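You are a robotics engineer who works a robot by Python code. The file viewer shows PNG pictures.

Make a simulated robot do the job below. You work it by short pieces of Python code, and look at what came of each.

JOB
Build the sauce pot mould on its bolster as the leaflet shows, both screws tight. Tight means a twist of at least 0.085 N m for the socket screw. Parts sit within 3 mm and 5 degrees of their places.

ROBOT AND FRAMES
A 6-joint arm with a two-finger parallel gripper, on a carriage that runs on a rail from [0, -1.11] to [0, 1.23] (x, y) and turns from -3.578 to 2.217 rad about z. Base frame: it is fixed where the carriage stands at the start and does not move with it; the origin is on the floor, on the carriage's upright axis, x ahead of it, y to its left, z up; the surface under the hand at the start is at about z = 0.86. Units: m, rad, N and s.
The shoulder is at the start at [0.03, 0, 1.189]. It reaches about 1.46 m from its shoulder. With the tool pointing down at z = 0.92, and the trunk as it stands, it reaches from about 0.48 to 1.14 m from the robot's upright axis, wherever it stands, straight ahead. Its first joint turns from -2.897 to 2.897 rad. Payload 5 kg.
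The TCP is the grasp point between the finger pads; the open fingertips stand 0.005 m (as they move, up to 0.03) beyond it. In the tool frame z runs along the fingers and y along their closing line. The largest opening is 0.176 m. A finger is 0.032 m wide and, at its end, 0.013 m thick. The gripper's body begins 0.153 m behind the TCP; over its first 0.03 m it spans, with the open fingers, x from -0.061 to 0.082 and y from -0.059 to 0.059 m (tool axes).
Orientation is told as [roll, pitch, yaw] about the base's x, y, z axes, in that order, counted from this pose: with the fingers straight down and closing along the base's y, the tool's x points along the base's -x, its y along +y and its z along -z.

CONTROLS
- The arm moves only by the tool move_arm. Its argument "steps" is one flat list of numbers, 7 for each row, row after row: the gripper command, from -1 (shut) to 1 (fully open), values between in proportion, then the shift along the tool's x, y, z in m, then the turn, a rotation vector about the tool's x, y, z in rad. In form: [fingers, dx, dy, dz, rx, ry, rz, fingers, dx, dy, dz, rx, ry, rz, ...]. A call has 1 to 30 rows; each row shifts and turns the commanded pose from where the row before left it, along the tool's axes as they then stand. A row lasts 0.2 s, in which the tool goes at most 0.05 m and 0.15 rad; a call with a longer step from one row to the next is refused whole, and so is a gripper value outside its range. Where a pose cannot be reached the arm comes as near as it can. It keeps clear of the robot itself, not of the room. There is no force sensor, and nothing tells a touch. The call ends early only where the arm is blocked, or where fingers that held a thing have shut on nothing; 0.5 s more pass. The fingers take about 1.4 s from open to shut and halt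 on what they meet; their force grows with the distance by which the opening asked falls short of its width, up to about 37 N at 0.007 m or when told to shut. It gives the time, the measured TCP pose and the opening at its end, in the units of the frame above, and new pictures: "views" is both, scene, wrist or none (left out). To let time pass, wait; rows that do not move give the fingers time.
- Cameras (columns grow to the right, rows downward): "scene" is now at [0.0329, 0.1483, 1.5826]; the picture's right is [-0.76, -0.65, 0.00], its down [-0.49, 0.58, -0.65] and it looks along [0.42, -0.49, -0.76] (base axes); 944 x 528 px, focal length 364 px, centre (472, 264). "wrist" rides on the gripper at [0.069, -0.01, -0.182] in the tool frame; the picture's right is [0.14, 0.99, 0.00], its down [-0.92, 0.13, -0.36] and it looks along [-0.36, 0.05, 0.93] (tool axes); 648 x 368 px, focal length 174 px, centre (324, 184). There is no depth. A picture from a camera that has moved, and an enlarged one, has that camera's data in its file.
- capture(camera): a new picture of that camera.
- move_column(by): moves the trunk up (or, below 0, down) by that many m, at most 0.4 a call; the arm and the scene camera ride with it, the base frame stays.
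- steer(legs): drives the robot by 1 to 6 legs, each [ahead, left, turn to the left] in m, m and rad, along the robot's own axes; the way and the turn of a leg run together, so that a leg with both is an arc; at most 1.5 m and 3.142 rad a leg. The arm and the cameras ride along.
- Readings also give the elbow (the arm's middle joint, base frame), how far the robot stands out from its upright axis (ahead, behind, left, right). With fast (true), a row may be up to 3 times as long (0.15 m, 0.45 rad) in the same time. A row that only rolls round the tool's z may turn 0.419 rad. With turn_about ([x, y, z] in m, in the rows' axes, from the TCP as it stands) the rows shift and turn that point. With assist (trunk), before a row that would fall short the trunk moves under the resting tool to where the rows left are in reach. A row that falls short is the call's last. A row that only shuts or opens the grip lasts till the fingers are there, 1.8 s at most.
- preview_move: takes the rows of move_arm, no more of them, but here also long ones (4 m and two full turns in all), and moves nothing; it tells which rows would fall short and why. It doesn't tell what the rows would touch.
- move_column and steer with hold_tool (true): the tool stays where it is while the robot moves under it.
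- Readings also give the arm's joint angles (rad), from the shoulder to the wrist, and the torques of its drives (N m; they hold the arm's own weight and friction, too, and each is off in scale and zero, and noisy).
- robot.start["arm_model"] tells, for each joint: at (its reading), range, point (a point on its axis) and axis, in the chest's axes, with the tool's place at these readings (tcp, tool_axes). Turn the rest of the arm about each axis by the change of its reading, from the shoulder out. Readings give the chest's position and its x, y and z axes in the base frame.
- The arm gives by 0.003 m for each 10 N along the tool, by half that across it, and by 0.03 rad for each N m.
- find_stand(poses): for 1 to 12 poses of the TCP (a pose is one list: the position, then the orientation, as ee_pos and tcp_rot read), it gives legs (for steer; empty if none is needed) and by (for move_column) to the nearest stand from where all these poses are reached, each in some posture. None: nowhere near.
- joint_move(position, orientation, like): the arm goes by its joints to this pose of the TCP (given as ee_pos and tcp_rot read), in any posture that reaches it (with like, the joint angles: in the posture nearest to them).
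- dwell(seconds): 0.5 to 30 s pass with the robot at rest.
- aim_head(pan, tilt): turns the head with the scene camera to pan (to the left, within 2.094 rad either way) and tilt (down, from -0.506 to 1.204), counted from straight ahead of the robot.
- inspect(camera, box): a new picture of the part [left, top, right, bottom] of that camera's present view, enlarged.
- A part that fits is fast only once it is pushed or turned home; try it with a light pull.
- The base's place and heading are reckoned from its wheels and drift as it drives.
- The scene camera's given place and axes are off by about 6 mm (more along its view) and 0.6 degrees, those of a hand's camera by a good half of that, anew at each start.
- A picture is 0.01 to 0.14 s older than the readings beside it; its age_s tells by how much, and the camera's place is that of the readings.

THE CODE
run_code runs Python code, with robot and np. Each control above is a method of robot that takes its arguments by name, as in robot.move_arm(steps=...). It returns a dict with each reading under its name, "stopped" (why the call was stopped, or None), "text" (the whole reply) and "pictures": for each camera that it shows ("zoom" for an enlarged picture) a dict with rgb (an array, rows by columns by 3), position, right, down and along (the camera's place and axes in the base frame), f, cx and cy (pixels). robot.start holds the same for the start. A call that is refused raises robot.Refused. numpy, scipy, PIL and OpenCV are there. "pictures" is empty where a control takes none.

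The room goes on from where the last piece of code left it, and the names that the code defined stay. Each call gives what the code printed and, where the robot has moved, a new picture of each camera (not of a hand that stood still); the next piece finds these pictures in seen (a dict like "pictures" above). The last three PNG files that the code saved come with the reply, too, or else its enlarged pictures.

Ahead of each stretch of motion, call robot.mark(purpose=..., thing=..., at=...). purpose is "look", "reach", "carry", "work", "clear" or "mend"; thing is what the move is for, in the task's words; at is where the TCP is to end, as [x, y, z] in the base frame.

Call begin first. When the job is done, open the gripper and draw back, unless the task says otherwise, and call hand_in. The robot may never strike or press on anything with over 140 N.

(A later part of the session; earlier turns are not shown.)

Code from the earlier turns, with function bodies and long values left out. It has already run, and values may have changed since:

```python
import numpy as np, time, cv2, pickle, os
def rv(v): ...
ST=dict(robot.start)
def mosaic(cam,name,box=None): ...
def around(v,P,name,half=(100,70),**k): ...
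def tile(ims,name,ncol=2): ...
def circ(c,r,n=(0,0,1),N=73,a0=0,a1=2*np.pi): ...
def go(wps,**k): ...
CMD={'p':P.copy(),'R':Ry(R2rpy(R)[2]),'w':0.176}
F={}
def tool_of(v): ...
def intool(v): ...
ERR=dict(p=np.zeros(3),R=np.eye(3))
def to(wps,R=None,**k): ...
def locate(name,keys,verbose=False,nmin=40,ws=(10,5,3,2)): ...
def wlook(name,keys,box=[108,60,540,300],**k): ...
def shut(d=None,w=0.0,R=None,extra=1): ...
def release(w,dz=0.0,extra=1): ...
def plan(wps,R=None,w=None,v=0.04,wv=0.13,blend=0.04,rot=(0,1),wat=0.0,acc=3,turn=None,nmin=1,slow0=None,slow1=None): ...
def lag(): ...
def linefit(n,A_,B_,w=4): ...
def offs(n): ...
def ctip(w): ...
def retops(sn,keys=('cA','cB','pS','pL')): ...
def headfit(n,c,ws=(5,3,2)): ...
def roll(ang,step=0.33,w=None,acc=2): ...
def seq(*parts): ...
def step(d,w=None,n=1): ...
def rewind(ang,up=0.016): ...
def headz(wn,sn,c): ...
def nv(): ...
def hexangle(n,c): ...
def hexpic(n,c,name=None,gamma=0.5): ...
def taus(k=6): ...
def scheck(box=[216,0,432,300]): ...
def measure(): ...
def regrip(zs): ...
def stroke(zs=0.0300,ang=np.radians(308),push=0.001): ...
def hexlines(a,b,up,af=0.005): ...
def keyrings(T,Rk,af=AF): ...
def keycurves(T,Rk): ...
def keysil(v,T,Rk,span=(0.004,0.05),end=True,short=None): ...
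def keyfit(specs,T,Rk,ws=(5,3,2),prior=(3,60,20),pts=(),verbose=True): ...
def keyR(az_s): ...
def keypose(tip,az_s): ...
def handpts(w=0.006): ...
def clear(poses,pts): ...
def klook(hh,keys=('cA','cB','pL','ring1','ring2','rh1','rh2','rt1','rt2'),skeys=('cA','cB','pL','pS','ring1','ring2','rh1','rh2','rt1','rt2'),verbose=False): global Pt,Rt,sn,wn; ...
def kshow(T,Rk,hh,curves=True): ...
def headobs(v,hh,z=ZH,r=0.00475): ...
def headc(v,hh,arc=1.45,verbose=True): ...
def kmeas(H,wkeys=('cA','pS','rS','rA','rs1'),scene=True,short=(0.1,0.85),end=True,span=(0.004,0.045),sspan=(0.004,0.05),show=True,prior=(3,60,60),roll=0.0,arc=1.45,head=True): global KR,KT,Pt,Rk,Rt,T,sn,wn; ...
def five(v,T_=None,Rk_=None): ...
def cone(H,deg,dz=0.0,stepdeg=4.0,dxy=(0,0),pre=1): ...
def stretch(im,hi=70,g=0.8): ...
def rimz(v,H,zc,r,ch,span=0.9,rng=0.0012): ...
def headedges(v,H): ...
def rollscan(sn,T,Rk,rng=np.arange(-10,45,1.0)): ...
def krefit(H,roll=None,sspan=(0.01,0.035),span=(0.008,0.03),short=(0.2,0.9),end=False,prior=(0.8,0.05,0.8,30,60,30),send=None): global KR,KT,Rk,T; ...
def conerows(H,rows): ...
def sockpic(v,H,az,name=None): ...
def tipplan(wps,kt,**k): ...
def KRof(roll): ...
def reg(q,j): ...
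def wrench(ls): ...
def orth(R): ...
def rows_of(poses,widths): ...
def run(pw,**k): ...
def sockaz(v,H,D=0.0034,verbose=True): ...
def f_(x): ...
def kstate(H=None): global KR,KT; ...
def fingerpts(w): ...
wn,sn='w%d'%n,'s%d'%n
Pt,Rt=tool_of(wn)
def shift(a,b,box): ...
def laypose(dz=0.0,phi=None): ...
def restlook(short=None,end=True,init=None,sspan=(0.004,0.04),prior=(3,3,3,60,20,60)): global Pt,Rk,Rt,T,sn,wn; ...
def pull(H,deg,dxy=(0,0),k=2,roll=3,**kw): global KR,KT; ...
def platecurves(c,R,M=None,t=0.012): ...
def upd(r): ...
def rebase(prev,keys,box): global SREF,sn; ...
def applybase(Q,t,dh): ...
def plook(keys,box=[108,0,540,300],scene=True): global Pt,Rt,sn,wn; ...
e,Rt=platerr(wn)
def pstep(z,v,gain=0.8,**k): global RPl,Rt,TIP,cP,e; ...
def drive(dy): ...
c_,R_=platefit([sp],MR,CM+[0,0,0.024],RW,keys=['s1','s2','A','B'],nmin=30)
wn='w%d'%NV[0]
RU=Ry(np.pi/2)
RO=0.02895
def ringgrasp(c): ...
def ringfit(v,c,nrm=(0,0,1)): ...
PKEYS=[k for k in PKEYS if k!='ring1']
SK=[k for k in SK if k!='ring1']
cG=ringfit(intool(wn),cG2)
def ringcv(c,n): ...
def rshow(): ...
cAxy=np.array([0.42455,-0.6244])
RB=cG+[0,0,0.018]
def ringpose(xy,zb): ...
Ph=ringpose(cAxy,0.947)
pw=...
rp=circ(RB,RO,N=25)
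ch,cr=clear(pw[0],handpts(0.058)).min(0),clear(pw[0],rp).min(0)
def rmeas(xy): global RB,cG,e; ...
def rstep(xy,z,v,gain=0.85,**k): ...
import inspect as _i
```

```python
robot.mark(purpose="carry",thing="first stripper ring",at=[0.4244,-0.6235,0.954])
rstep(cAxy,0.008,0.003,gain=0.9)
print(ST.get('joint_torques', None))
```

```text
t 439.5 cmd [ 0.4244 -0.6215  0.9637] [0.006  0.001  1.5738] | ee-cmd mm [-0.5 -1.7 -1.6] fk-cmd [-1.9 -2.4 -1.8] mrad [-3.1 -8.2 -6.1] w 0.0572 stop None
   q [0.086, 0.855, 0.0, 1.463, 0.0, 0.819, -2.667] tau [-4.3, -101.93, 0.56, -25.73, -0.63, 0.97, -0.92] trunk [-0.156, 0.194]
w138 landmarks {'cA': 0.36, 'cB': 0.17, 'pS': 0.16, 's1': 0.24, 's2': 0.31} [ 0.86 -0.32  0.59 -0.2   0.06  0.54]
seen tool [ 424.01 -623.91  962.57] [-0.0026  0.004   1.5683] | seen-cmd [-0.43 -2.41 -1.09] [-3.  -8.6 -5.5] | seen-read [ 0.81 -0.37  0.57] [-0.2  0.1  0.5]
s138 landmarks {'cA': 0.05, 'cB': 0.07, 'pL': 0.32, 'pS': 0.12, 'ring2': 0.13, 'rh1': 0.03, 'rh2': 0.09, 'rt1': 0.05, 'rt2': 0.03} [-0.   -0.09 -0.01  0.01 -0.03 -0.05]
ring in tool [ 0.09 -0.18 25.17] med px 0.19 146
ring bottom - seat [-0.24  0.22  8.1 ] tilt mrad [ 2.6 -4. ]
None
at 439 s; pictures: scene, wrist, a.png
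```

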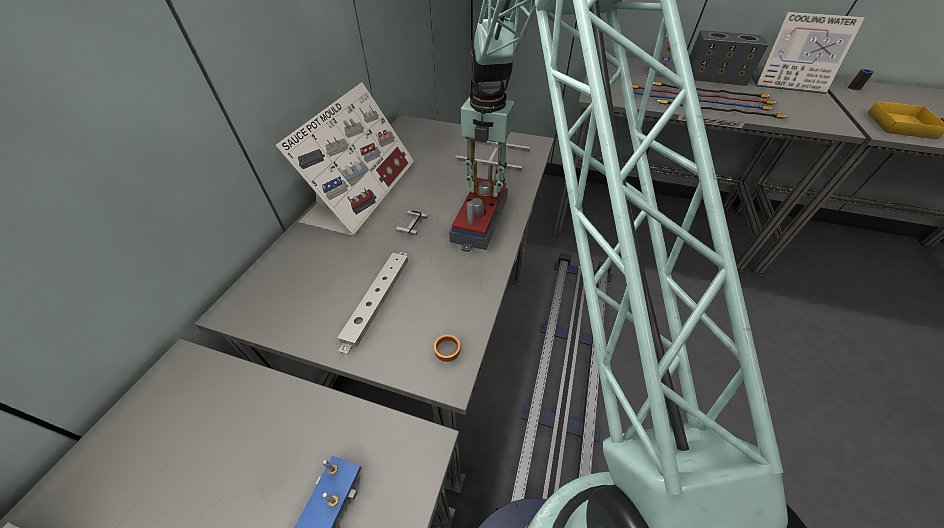

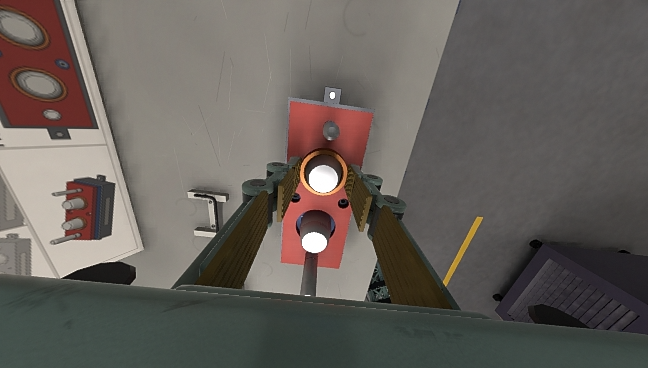

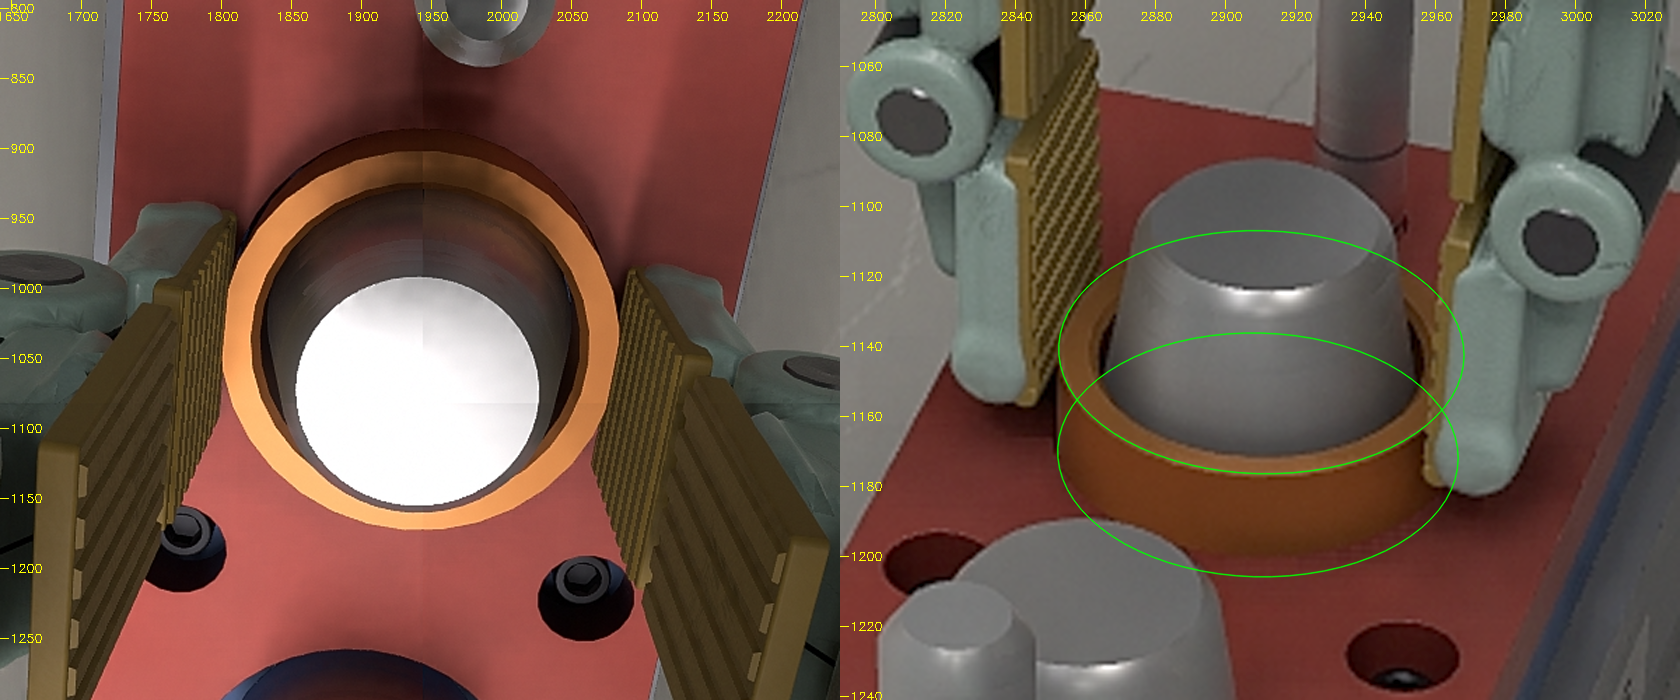

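```python
robot.mark(purpose="carry",thing="first stripper ring",at=[0.4244,-0.6235,0.954])
ERR0={k:v.copy() for k,v in ERR.items()}
rstep(cAxy,-0.0025,0.004,gain=0.3)
```

```text
t 440.7 cmd [ 0.4245 -0.6216  0.9531] [0.006  0.001  1.5738] | ee-cmd mm [ 1.  -1.7  2.3] fk-cmd [-0.  -2.3  1.2] mrad [ 2.2 -5.4 -4.1] w 0.0572 stop None
   q [0.084, 0.866, 0.0, 1.457, 0.0, 0.82, -2.667] tau [-5.84, -96.96, 1.14, -24.52, 0.09, -0.16, -1.16] trunk [-0.156, 0.194]
w139 landmarks {'cA': 0.39, 'cB': 0.13, 'pS': 0.1, 's1': 0.39, 's2': 0.33} [-0.81 -0.61 -0.08 -0.47  0.06 -0.97]
seen tool [ 424.23 -624.25  954.72] [ 0.0002 -0.0004  1.5685] | seen-cmd [-0.28 -2.68  1.66] [ 1.4 -5.8 -5.3] | seen-read [-0.76 -0.69 -0.11] [-0.5  0.1 -1. ]
s139 landmarks {'cA': 0.04, 'cB': 0.05, 'pL': 0.35, 'pS': 0.36, 'ring2': 0.08, 'rh1': 0.01, 'rh2': 0.06, 'rt1': 0.04, 'rt2': 0.04} [ 0.05 -0.05 -0.01 -0.01 -0.01  0.13]
ring in tool [ 0.14 -0.18 24.9 ] med px 0.17 116
ring bottom - seat [-0.14  0.02  0.52] tilt mrad [-0.2  0.4]
at 441 s; pictures: scene, wrist, a.png
```

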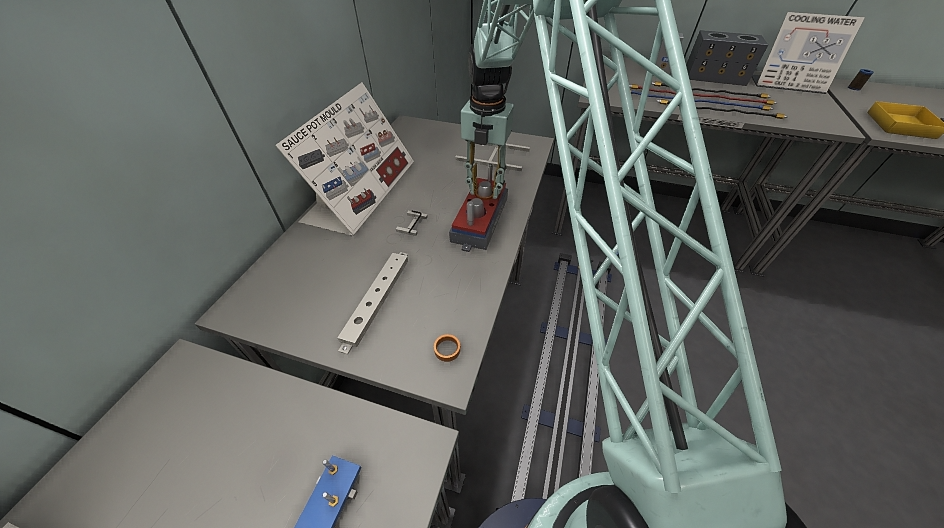

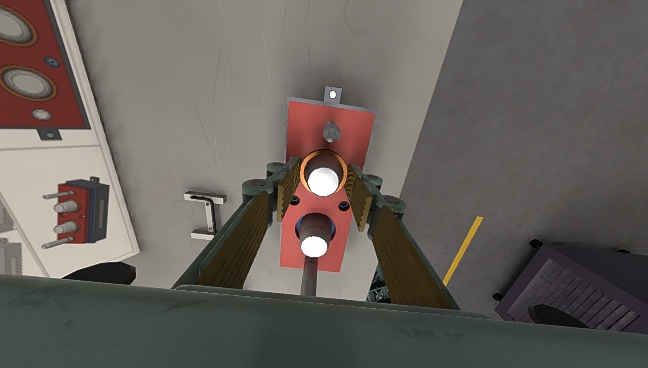

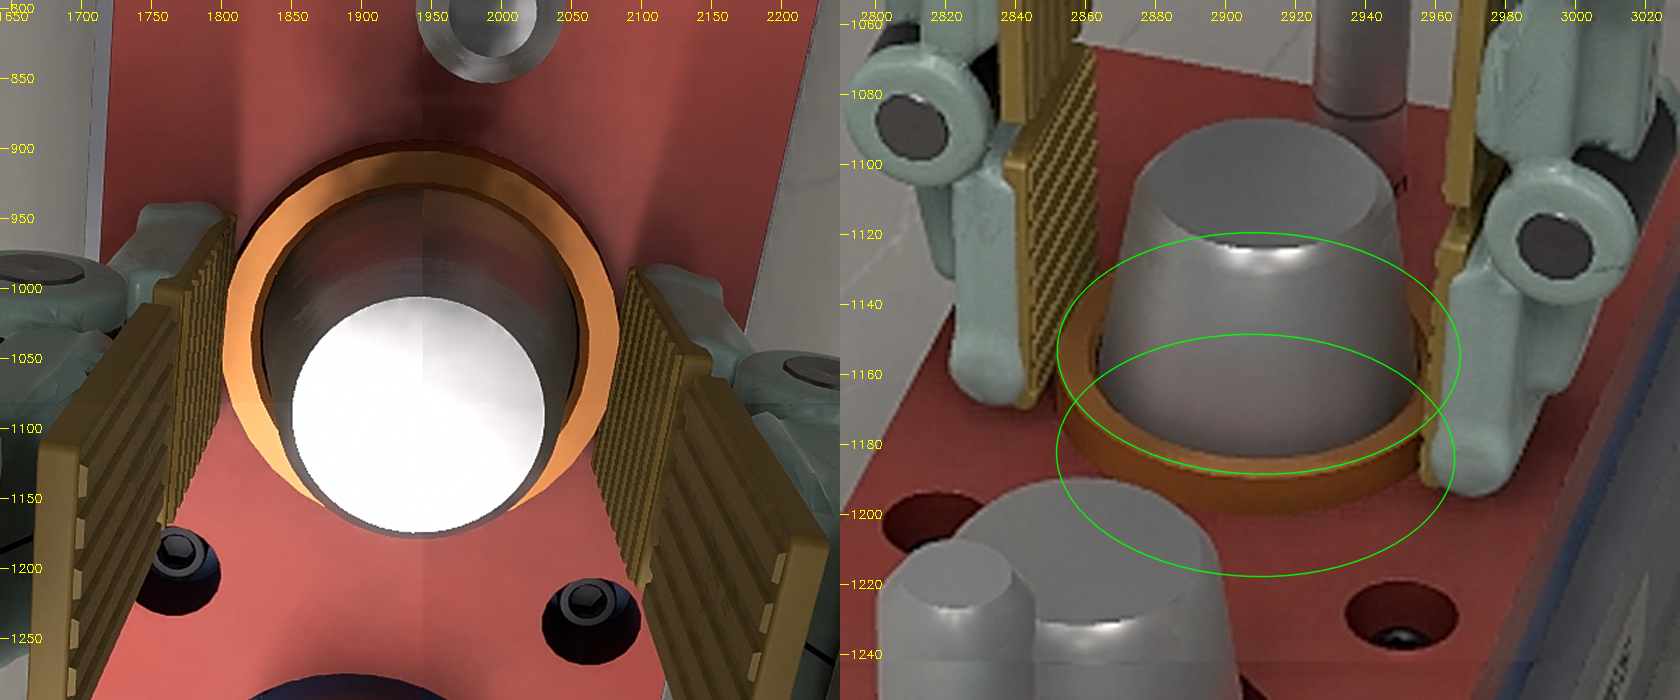

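```python
from PIL import Image
r=robot.inspect(camera='scene',box=[270,75,430,165]); a=r['pictures']['zoom']['rgb']
r=robot.inspect(camera='scene',box=[280,145,440,235]); b=r['pictures']['zoom']['rgb']
Image.fromarray(np.vstack([a,b])).resize((1416,1584),Image.LANCZOS).save('a.png')
r=robot.inspect(camera='wrist',box=[0,160,162,252]); a=r['pictures']['zoom']['rgb']
r=robot.inspect(camera='wrist',box=[0,0,200,140]); b=r['pictures']['zoom']['rgb']
print(a.shape,b.shape)
Image.fromarray(a).resize((a.shape[1]*2,a.shape[0]*2),Image.LANCZOS).save('b.png')
```

```text
(368, 648, 3) (368, 648, 3)
at 441 s; pictures: a.png, b.png
```

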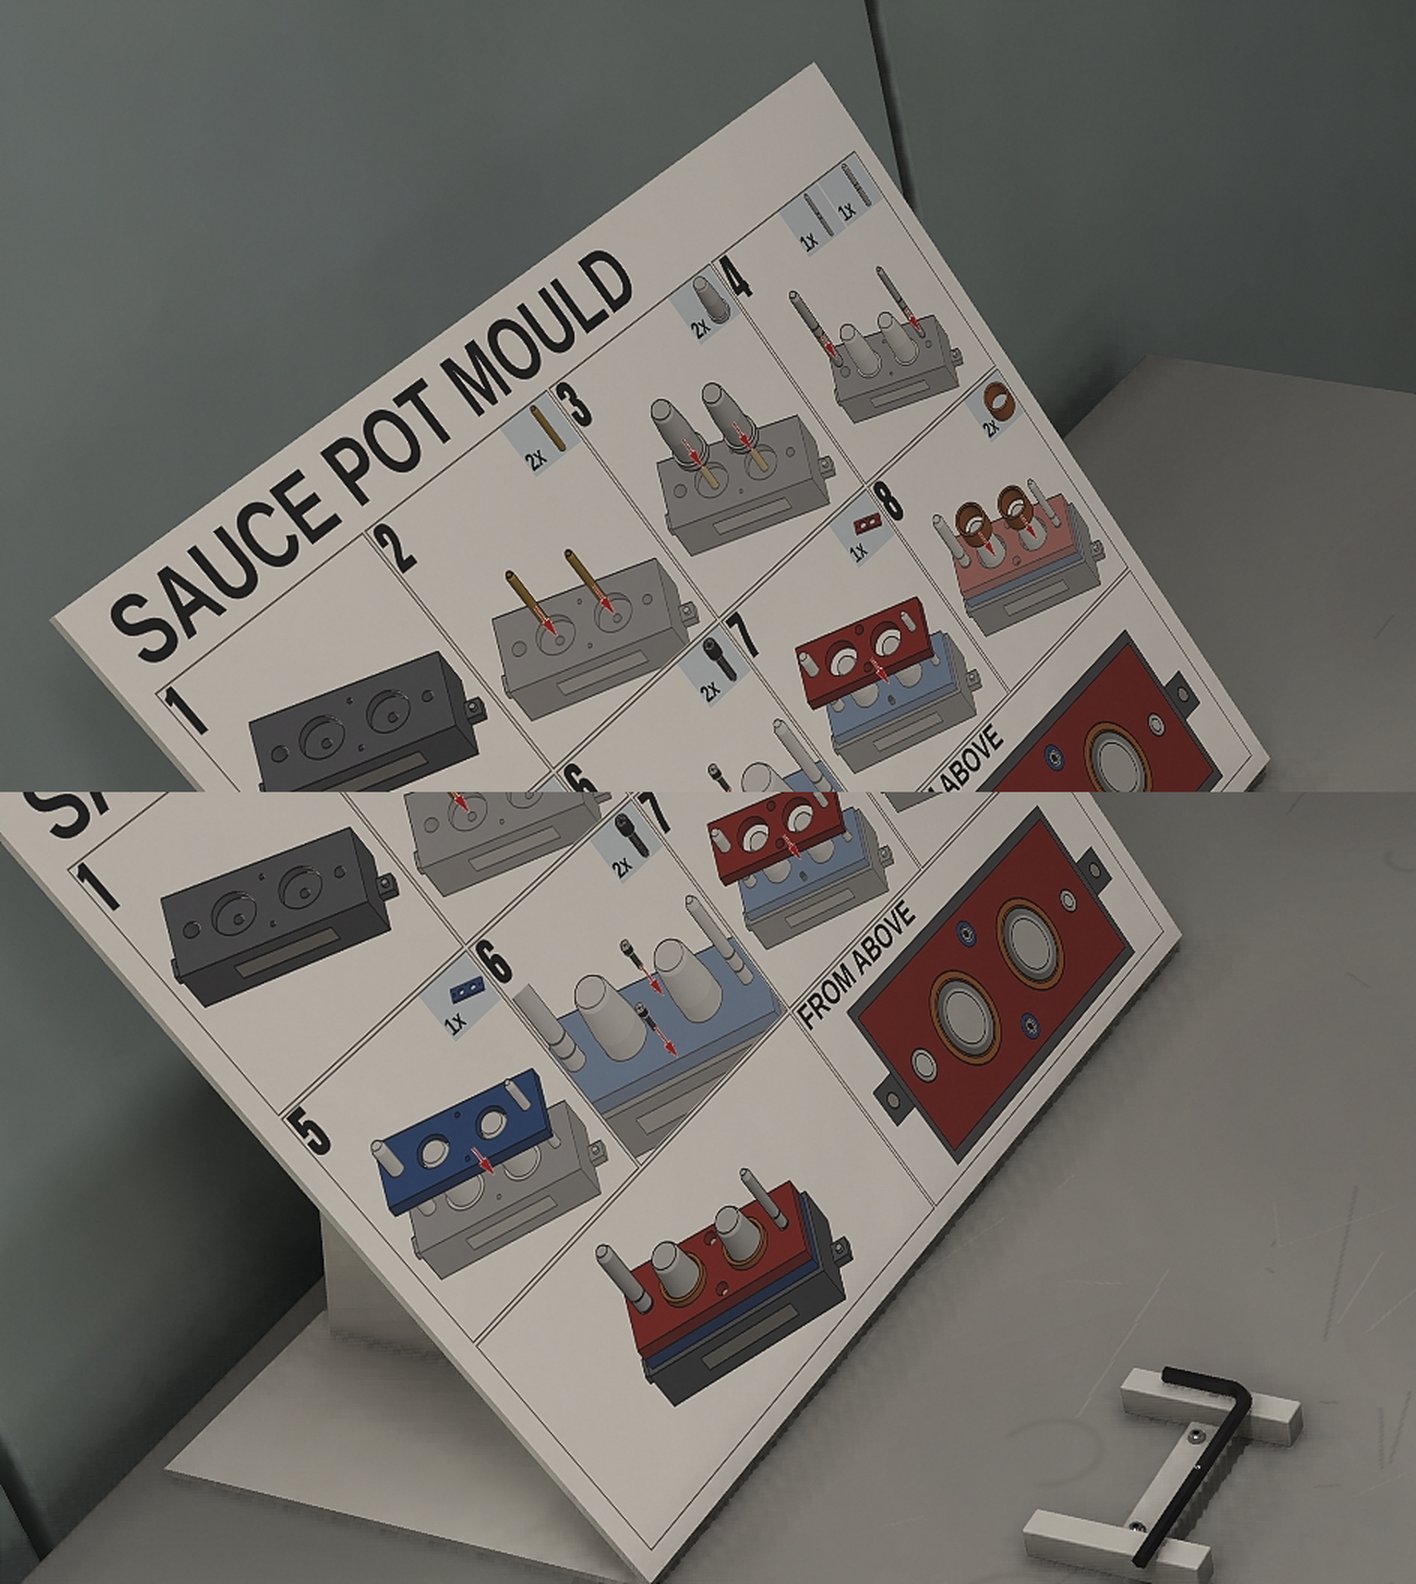

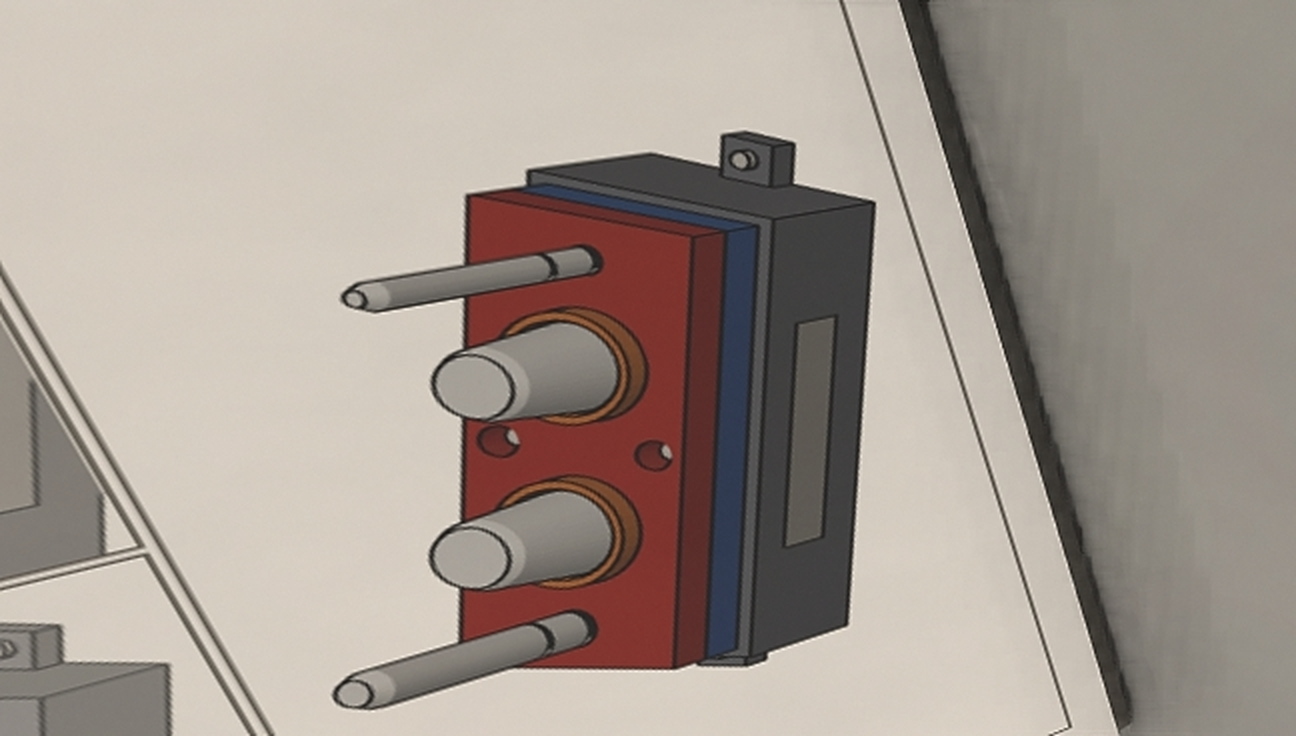

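```python
robot.mark(purpose="clear",thing="first stripper ring",at=[0.4245,-0.622,1.06])
ERR.update({'p':np.array([-0.0002,-0.0024,-0.0011])})
release(0.072,dz=0.0025,extra=2)
p=CMD['p'].copy()
go([p+[0,0,0.02],[p[0],p[1],1.06]],v=0.03,slow0=(0.01,0.01))
sp='s%d'%nv(); BOX2=[300,80,660,470]; mosaic('scene',sp,BOX2); locate(sp,SK)
print(SK,PKEYS)
c=np.r_[cAxy,0.9293]
tile([around(sp,c,None,half=(120,100),s=4,gamma=0.8,curves=ringcv(c,np.array([0,0,1.]))),around(sp,c,None,half=(120,100),s=4,gamma=0.8)],'a.png')
```

```text
t 441.4 cmd [ 0.4245 -0.6216  0.9556] [0.006  0.001  1.5738] | ee-cmd mm [ 0.5  0.6 -0.7] fk-cmd [-0.5 -1.4 -1. ] mrad [ 1.3 -5.9 -6.1] w 0.0719 stop None
   q [0.084, 0.864, 0.0, 1.461, 0.0, 0.817, -2.665] tau [-4.42, -101.31, 0.52, -25.57, -0.61, 0.02, -1.07] trunk [-0.156, 0.194]
t 443.3 cmd [ 0.4245 -0.6216  1.06  ] [0.006  0.001  1.5738] | ee-cmd mm [-0.3 -0.3 -3.1] fk-cmd [-0.6 -1.1 -1.9] mrad [ 0.4 -6.3 -6.1] w 0.0719 stop None
   q [0.084, 0.771, 0.0, 1.41, 0.0, 0.96, -2.665] tau [-4.1, -97.98, 0.79, -27.78, -0.7, 0.06, -0.89] trunk [-0.156, 0.194]
s140 landmarks {'cA': 0.07, 'cB': 0.06, 'pL': 0.28, 'ring2': 0.08, 'rh1': 0.03, 'rh2': 0.05, 'rt1': 0.09, 'rt2': 0.04} [-0.05 -0.01  0.01  0.04 -0.03 -0.09]
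['cA', 'cB', 'pL', 'pS', 'ring2', 'rh1', 'rh2', 'rt1', 'rt2'] ['cA', 'cB', 'pS', 'pL', 'ring2', 'rh1', 'rh2', 'rt1', 'rt2']
at 443 s; pictures: scene, wrist, a.png
```

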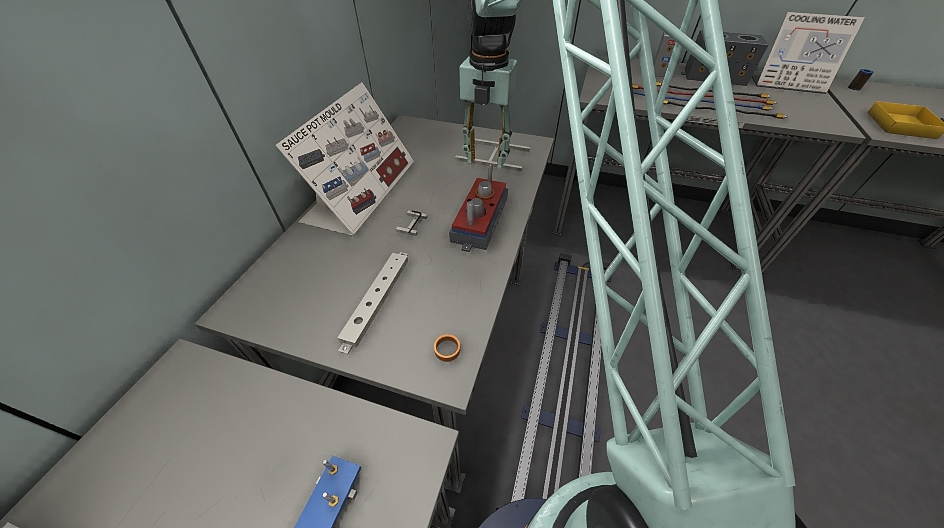

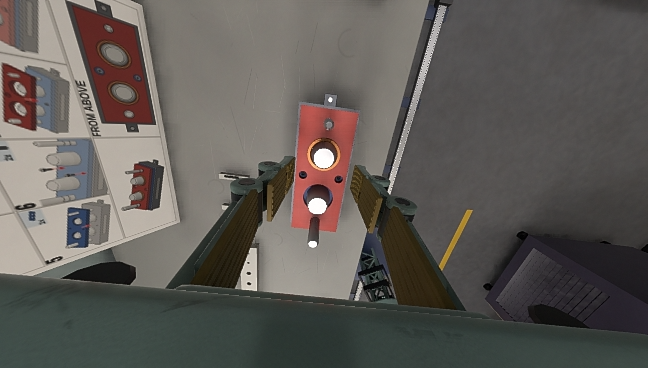

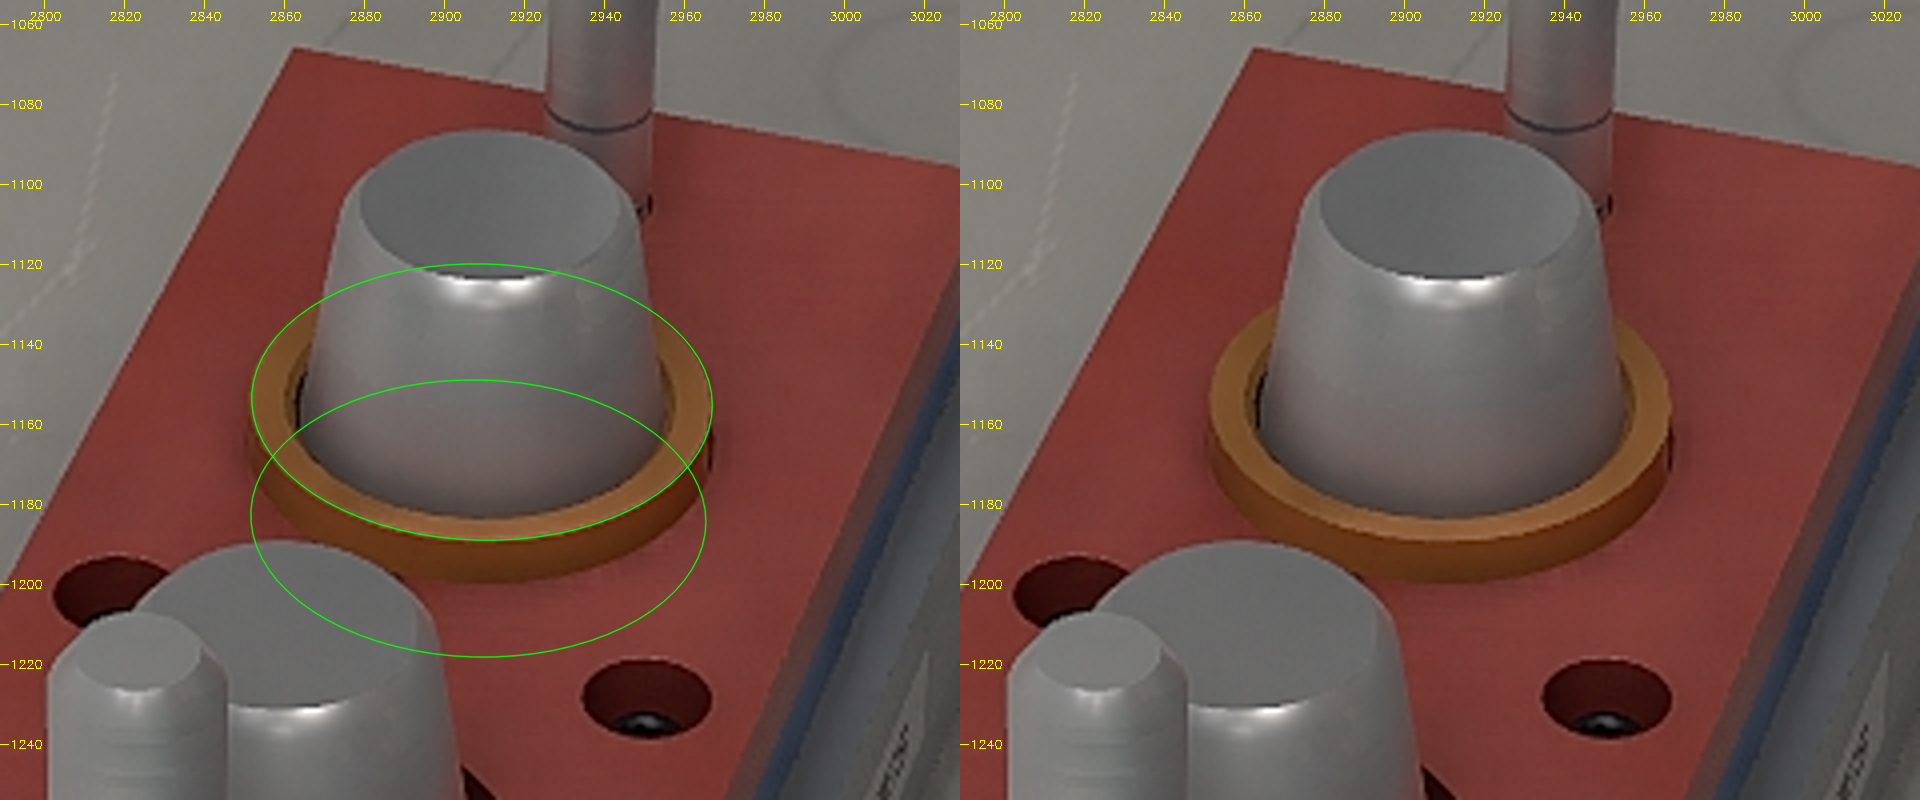

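```python
g2=ringgrasp(F['ring2'][0]); print(g2)
robot.mark(purpose="reach",thing="second stripper ring",at=[float(x) for x in g2])
drive(0.16)
Q_,t_,dh=rebase(sp,SK,[350,80,660,370]); print(t_,dh)
```

```text
[ 0.3664 -0.1264  0.9025]
None [-0.0021, 0.3564, -1.013] [0.4254, -0.4648, 1.0568]
{'cB': 0.17, 'pL': 0.23, 'ring2': 0.07, 'rh1': 0.04, 'rh2': 0.06, 'rt1': 0.04, 'rt2': 0.08}
camera moved [ -0.2232 157.3087   0.3105] turned [ 0.3721  0.0498 -0.0014] given [ -0.3 157.6   0. ]
[-0.0002  0.1573  0.0003] -1.3964871647315698e-06
at 445 s; pictures: scene, wrist, 3015_zoom.png, 3016_zoom.png, 3017_zoom.png
```

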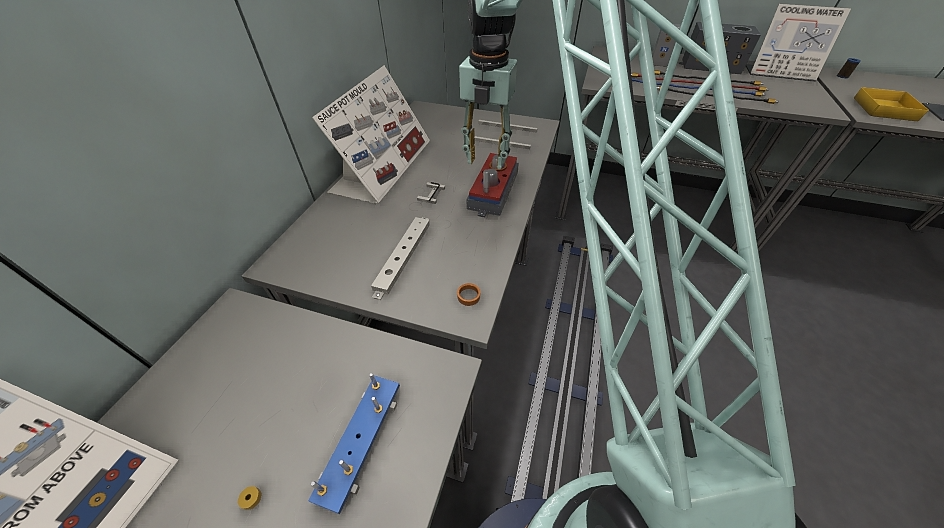

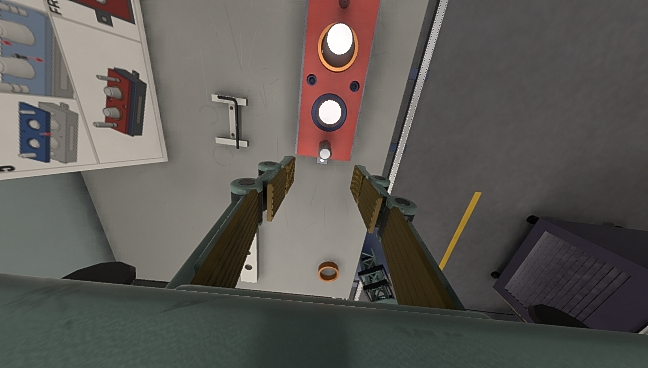

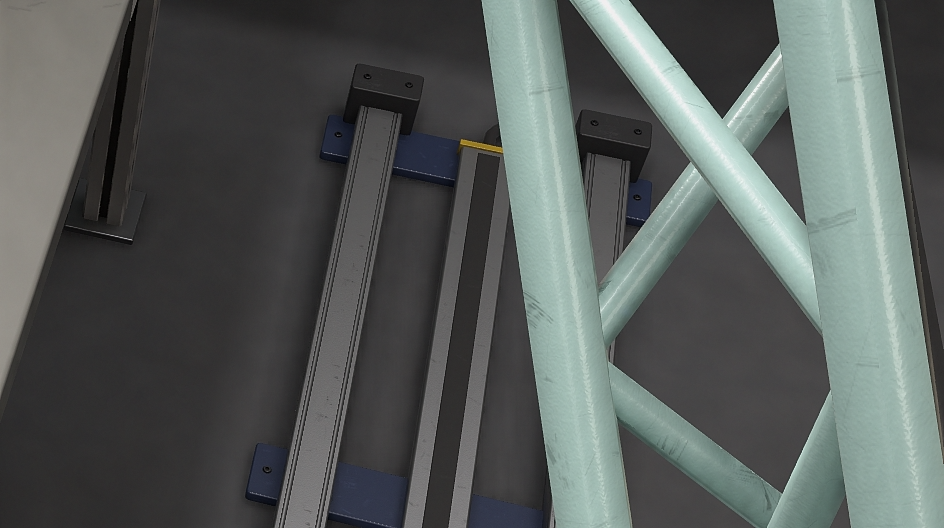

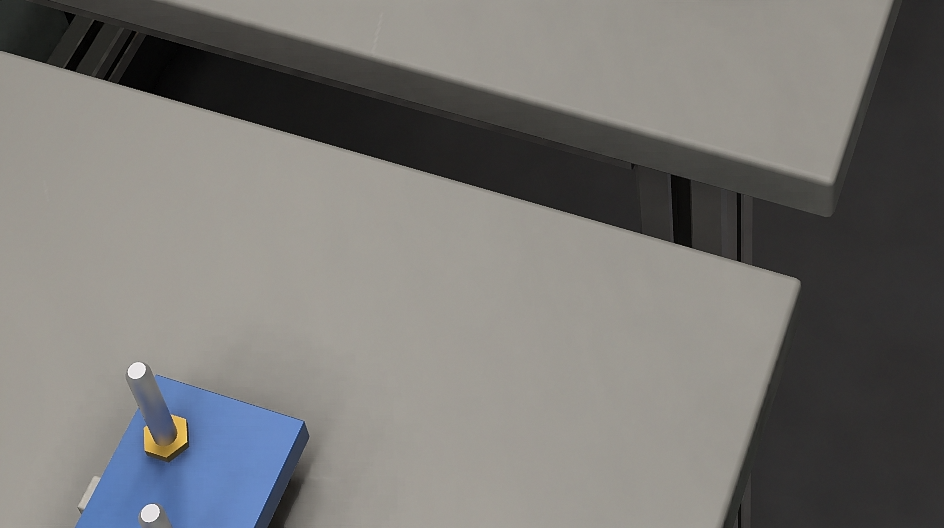

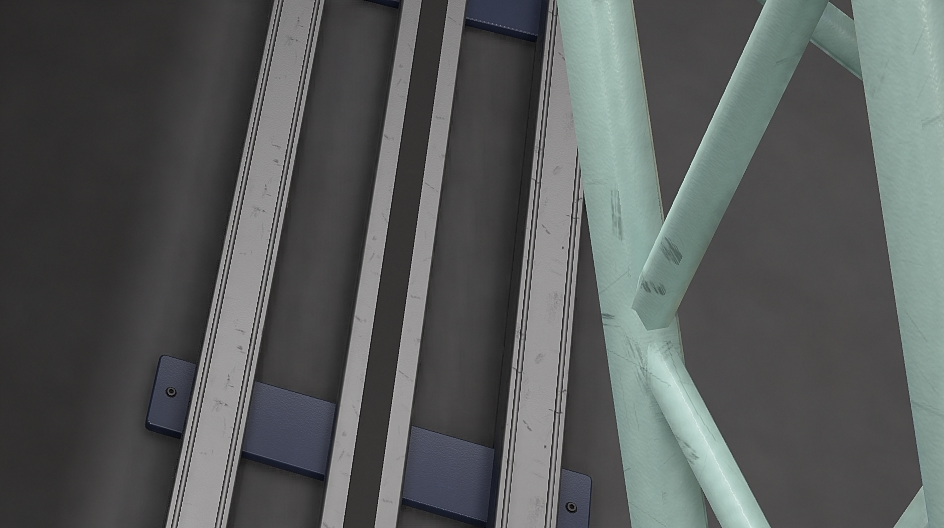

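```python
t_[2]=0.0
applybase(Q_,t_,dh)
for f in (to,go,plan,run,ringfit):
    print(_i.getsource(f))
print(CMD,ERR)
```

```text
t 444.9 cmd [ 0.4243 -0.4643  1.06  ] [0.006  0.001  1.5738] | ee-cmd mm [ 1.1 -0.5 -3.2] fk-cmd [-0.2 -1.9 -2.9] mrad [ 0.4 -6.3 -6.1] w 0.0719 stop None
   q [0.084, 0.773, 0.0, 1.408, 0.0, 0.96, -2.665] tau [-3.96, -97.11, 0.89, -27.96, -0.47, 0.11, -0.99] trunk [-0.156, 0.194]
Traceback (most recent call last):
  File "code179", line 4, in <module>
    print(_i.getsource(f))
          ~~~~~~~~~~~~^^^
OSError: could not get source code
at 445 s; pictures: none, as the robot has not moved
```

```python
ERR['p']=np.array([-0.0002,-0.0016,-0.0007])
robot.mark(purpose="reach",thing="second stripper ring",at=[float(x) for x in g2])
to([g2+[0,0,0.07],g2],R=RU,v=0.035,blend=0.045,slow1=(0.008,0.007))
def plook(keys,box=[108,0,540,300],scene=True):
    global wn,sn,Pt,Rt
    n=nv(); wn,sn='w%d'%n,'s%d'%n
    wlook(wn,keys,box=box); Pt,Rt=tool_of(wn)
    if scene: mosaic('scene',sn,[350,80,660,340]); locate(sn,SK)
plook(PKEYS)
c=ringfit(intool(wn),Rt.T@(F['ring2'][0]-Pt)); cG=c; rshow()
```

```text
t 448.3 cmd [ 0.3666 -0.1248  0.9032] [0.0058 0.0014 1.5761] | ee-cmd mm [ 2.3  0.2 -2.5] fk-cmd [ 2.6 -2.6 -3.5] mrad [ 1.6 -5.6 -8.4] w 0.0719 stop None
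   q [-0.099, 0.648, 0.0, 2.26, 0.0, 0.234, -2.482] tau [-4.54, -72.65, 1.31, -13.69, -0.58, 0.04, -0.99] trunk [-0.156, 0.194]
w142 landmarks {'ring2': 0.02, 'rt2': 0.01} [ 0.09  0.45 -0.72  0.27  0.32 -0.22]
seen tool [ 369.09 -125.51  899.53] [ 0.0011 -0.0011  1.5679] | seen-cmd [ 2.5  -0.68 -3.71] [ 2.4 -4.8 -8.2] | seen-read [ 0.05  0.5  -0.7 ] [ 0.3  0.3 -0.2]
s142 landmarks {'cA': 0.06, 'pS': 0.08, 'ring2': 0.09, 'rh1': 0.03, 'rh2': 0.05, 'rt1': 0.03, 'rt2': 0.07} [ 0.06 -0.14 -0.08  0.01  0.04  0.11]
ring in tool [ 0.85  2.69 22.49] med px 0.16 146
at 448 s; pictures: scene, wrist, a.png
```

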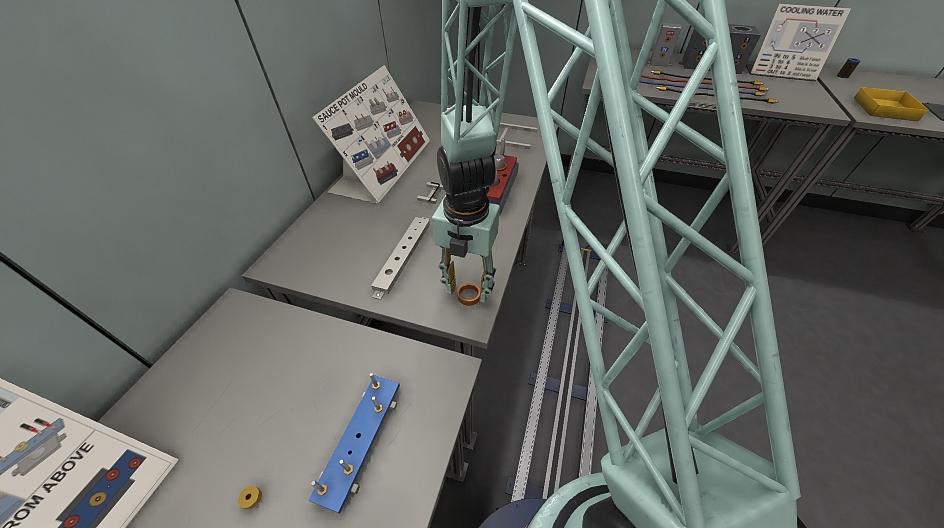

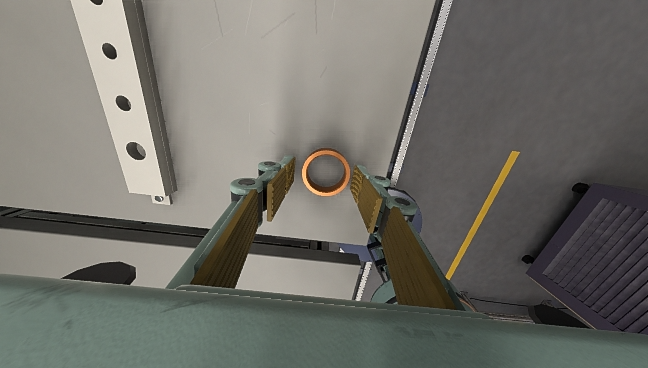

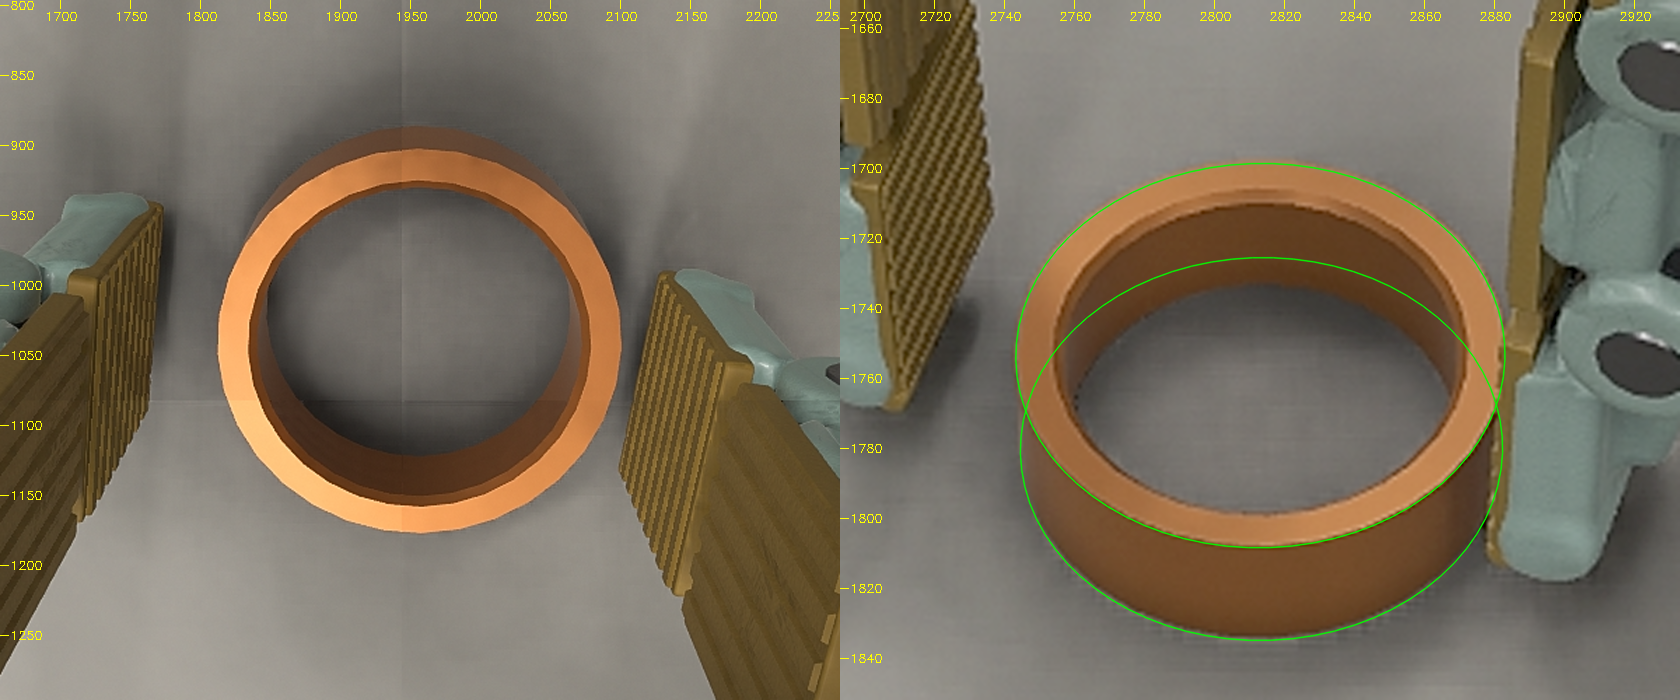

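```python
d=Rt@(c-np.array([0,-0.0002,0.0250])); print(d*1e3)
go([CMD['p']+d*np.array([0.85,0.7,0.9])],v=0.004,acc=1)
plook(PKEYS)
c=ringfit(intool(wn),Rt.T@(F['ring2'][0]-Pt)); cG=c; rshow()
```

```text
[-2.8902 -0.8437  2.5146]
t 449.2 cmd [ 0.3641 -0.1254  0.9055] [0.0058 0.0014 1.5761] | ee-cmd mm [ 2.8  0.5 -4.1] fk-cmd [ 1.2 -1.5 -4.2] mrad [ 2.7 -5.4 -8.4] w 0.0719 stop None
   q [-0.094, 0.644, 0.0, 2.265, 0.002, 0.234, -2.489] tau [-4.33, -73.92, 0.53, -14.15, -0.66, 0.09, -0.92] trunk [-0.156, 0.194]
w143 landmarks {'ring2': 0.0, 'rt2': 0.01} [ 0.27 -0.02  0.43 -0.04 -0.33  0.07]
seen tool [ 366.44 -125.94  901.78] [ 0.0003 -0.0012  1.5679] | seen-cmd [ 2.31 -0.52 -3.73] [ 2.6 -5.6 -8.2] | seen-read [ 0.33 -0.03  0.43] [-0.  -0.3  0.1]
s143 landmarks {'pS': 0.07, 'ring2': 0.08, 'rh1': 0.03, 'rh2': 0.04, 'rt1': 0.03, 'rt2': 0.08} [ 0.01 -0.09 -0.01 -0.08  0.05  0.02]
ring in tool [ 0.5   0.05 24.49] med px 0.17 146
at 449 s; pictures: scene, wrist, a.png
```

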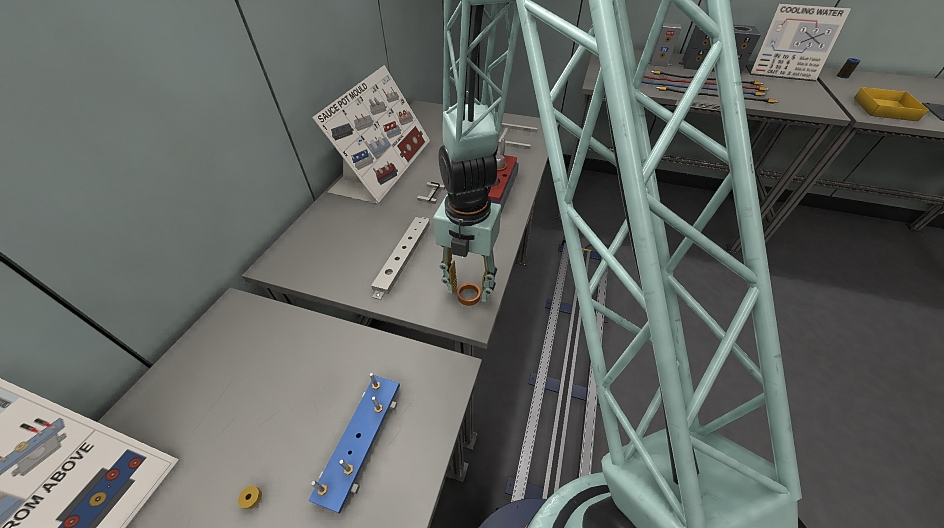

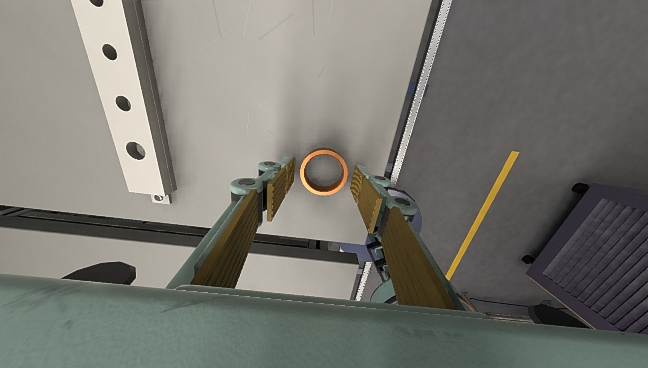

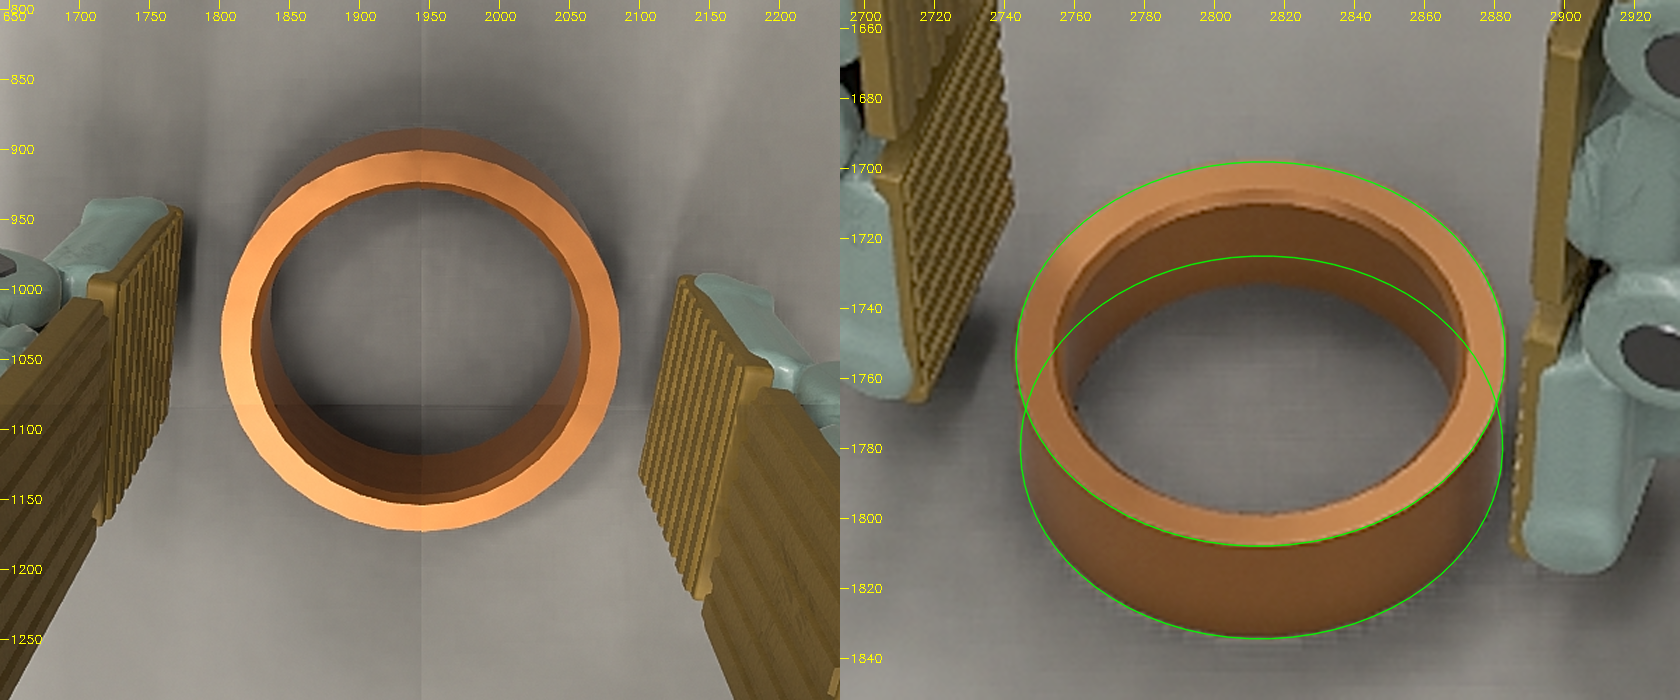

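```python
shut(d=[0,0,0.0006],extra=2)
PKEYS=[k for k in PKEYS if k!='ring2']; SK=[k for k in SK if k!='ring2']
robot.mark(purpose="carry",thing="second stripper ring",at=[0.4245,-0.5364,0.954])
go([CMD['p']+[0,0,0.02]],v=0.008,acc=2)
plook(PKEYS)
cG=ringfit(intool(wn),cG); RB=cG+[0,0,0.018]; rshow()
```

```text
t 450.5 cmd [ 0.3641 -0.1254  0.9061] [0.0058 0.0014 1.5761] | ee-cmd mm [ 3.   0.9 -4.3] fk-cmd [ 1.4 -2.2 -3.5] mrad [ 1.4 -5.3 -8.5] w 0.0573 stop None
   q [-0.094, 0.642, 0.0, 2.264, -0.002, 0.236, -2.485] tau [-4.37, -73.33, 0.66, -13.63, -0.18, -0.07, -1.19] trunk [-0.156, 0.194]
t 451.8 cmd [ 0.3641 -0.1254  0.9261] [0.0058 0.0014 1.5761] | ee-cmd mm [ 2.4  0.8 -3.3] fk-cmd [ 2.3 -1.6 -2.6] mrad [ 0.5 -5.8 -6.5] w 0.0573 stop None
   q [-0.096, 0.607, 0.0, 2.26, -0.002, 0.274, -2.485] tau [-3.77, -72.15, 0.3, -15.4, -0.49, 0.04, -0.95] trunk [-0.156, 0.194]
w144 landmarks {'rt1': 0.05, 'rt2': 0.04} [-0.41 -0.05 -0.03  0.08  0.22 -0.22]
seen tool [ 366.05 -125.86  923.14] [0.0005 0.0002 1.5689] | seen-cmd [ 1.92 -0.44 -2.97] [ 1.2 -5.3 -7.2] | seen-read [-0.43 -0.03 -0.03] [ 0.1  0.2 -0.2]
s144 landmarks {'pS': 0.12, 'rh1': 0.03, 'rh2': 0.06, 'rt1': 0.04, 'rt2': 0.06} [ 0.01  0.03 -0.02 -0.04  0.06  0.13]
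ring in tool [ 0.39 -0.19 25.21] med px 0.16 146
at 452 s; pictures: scene, wrist, a.png
```

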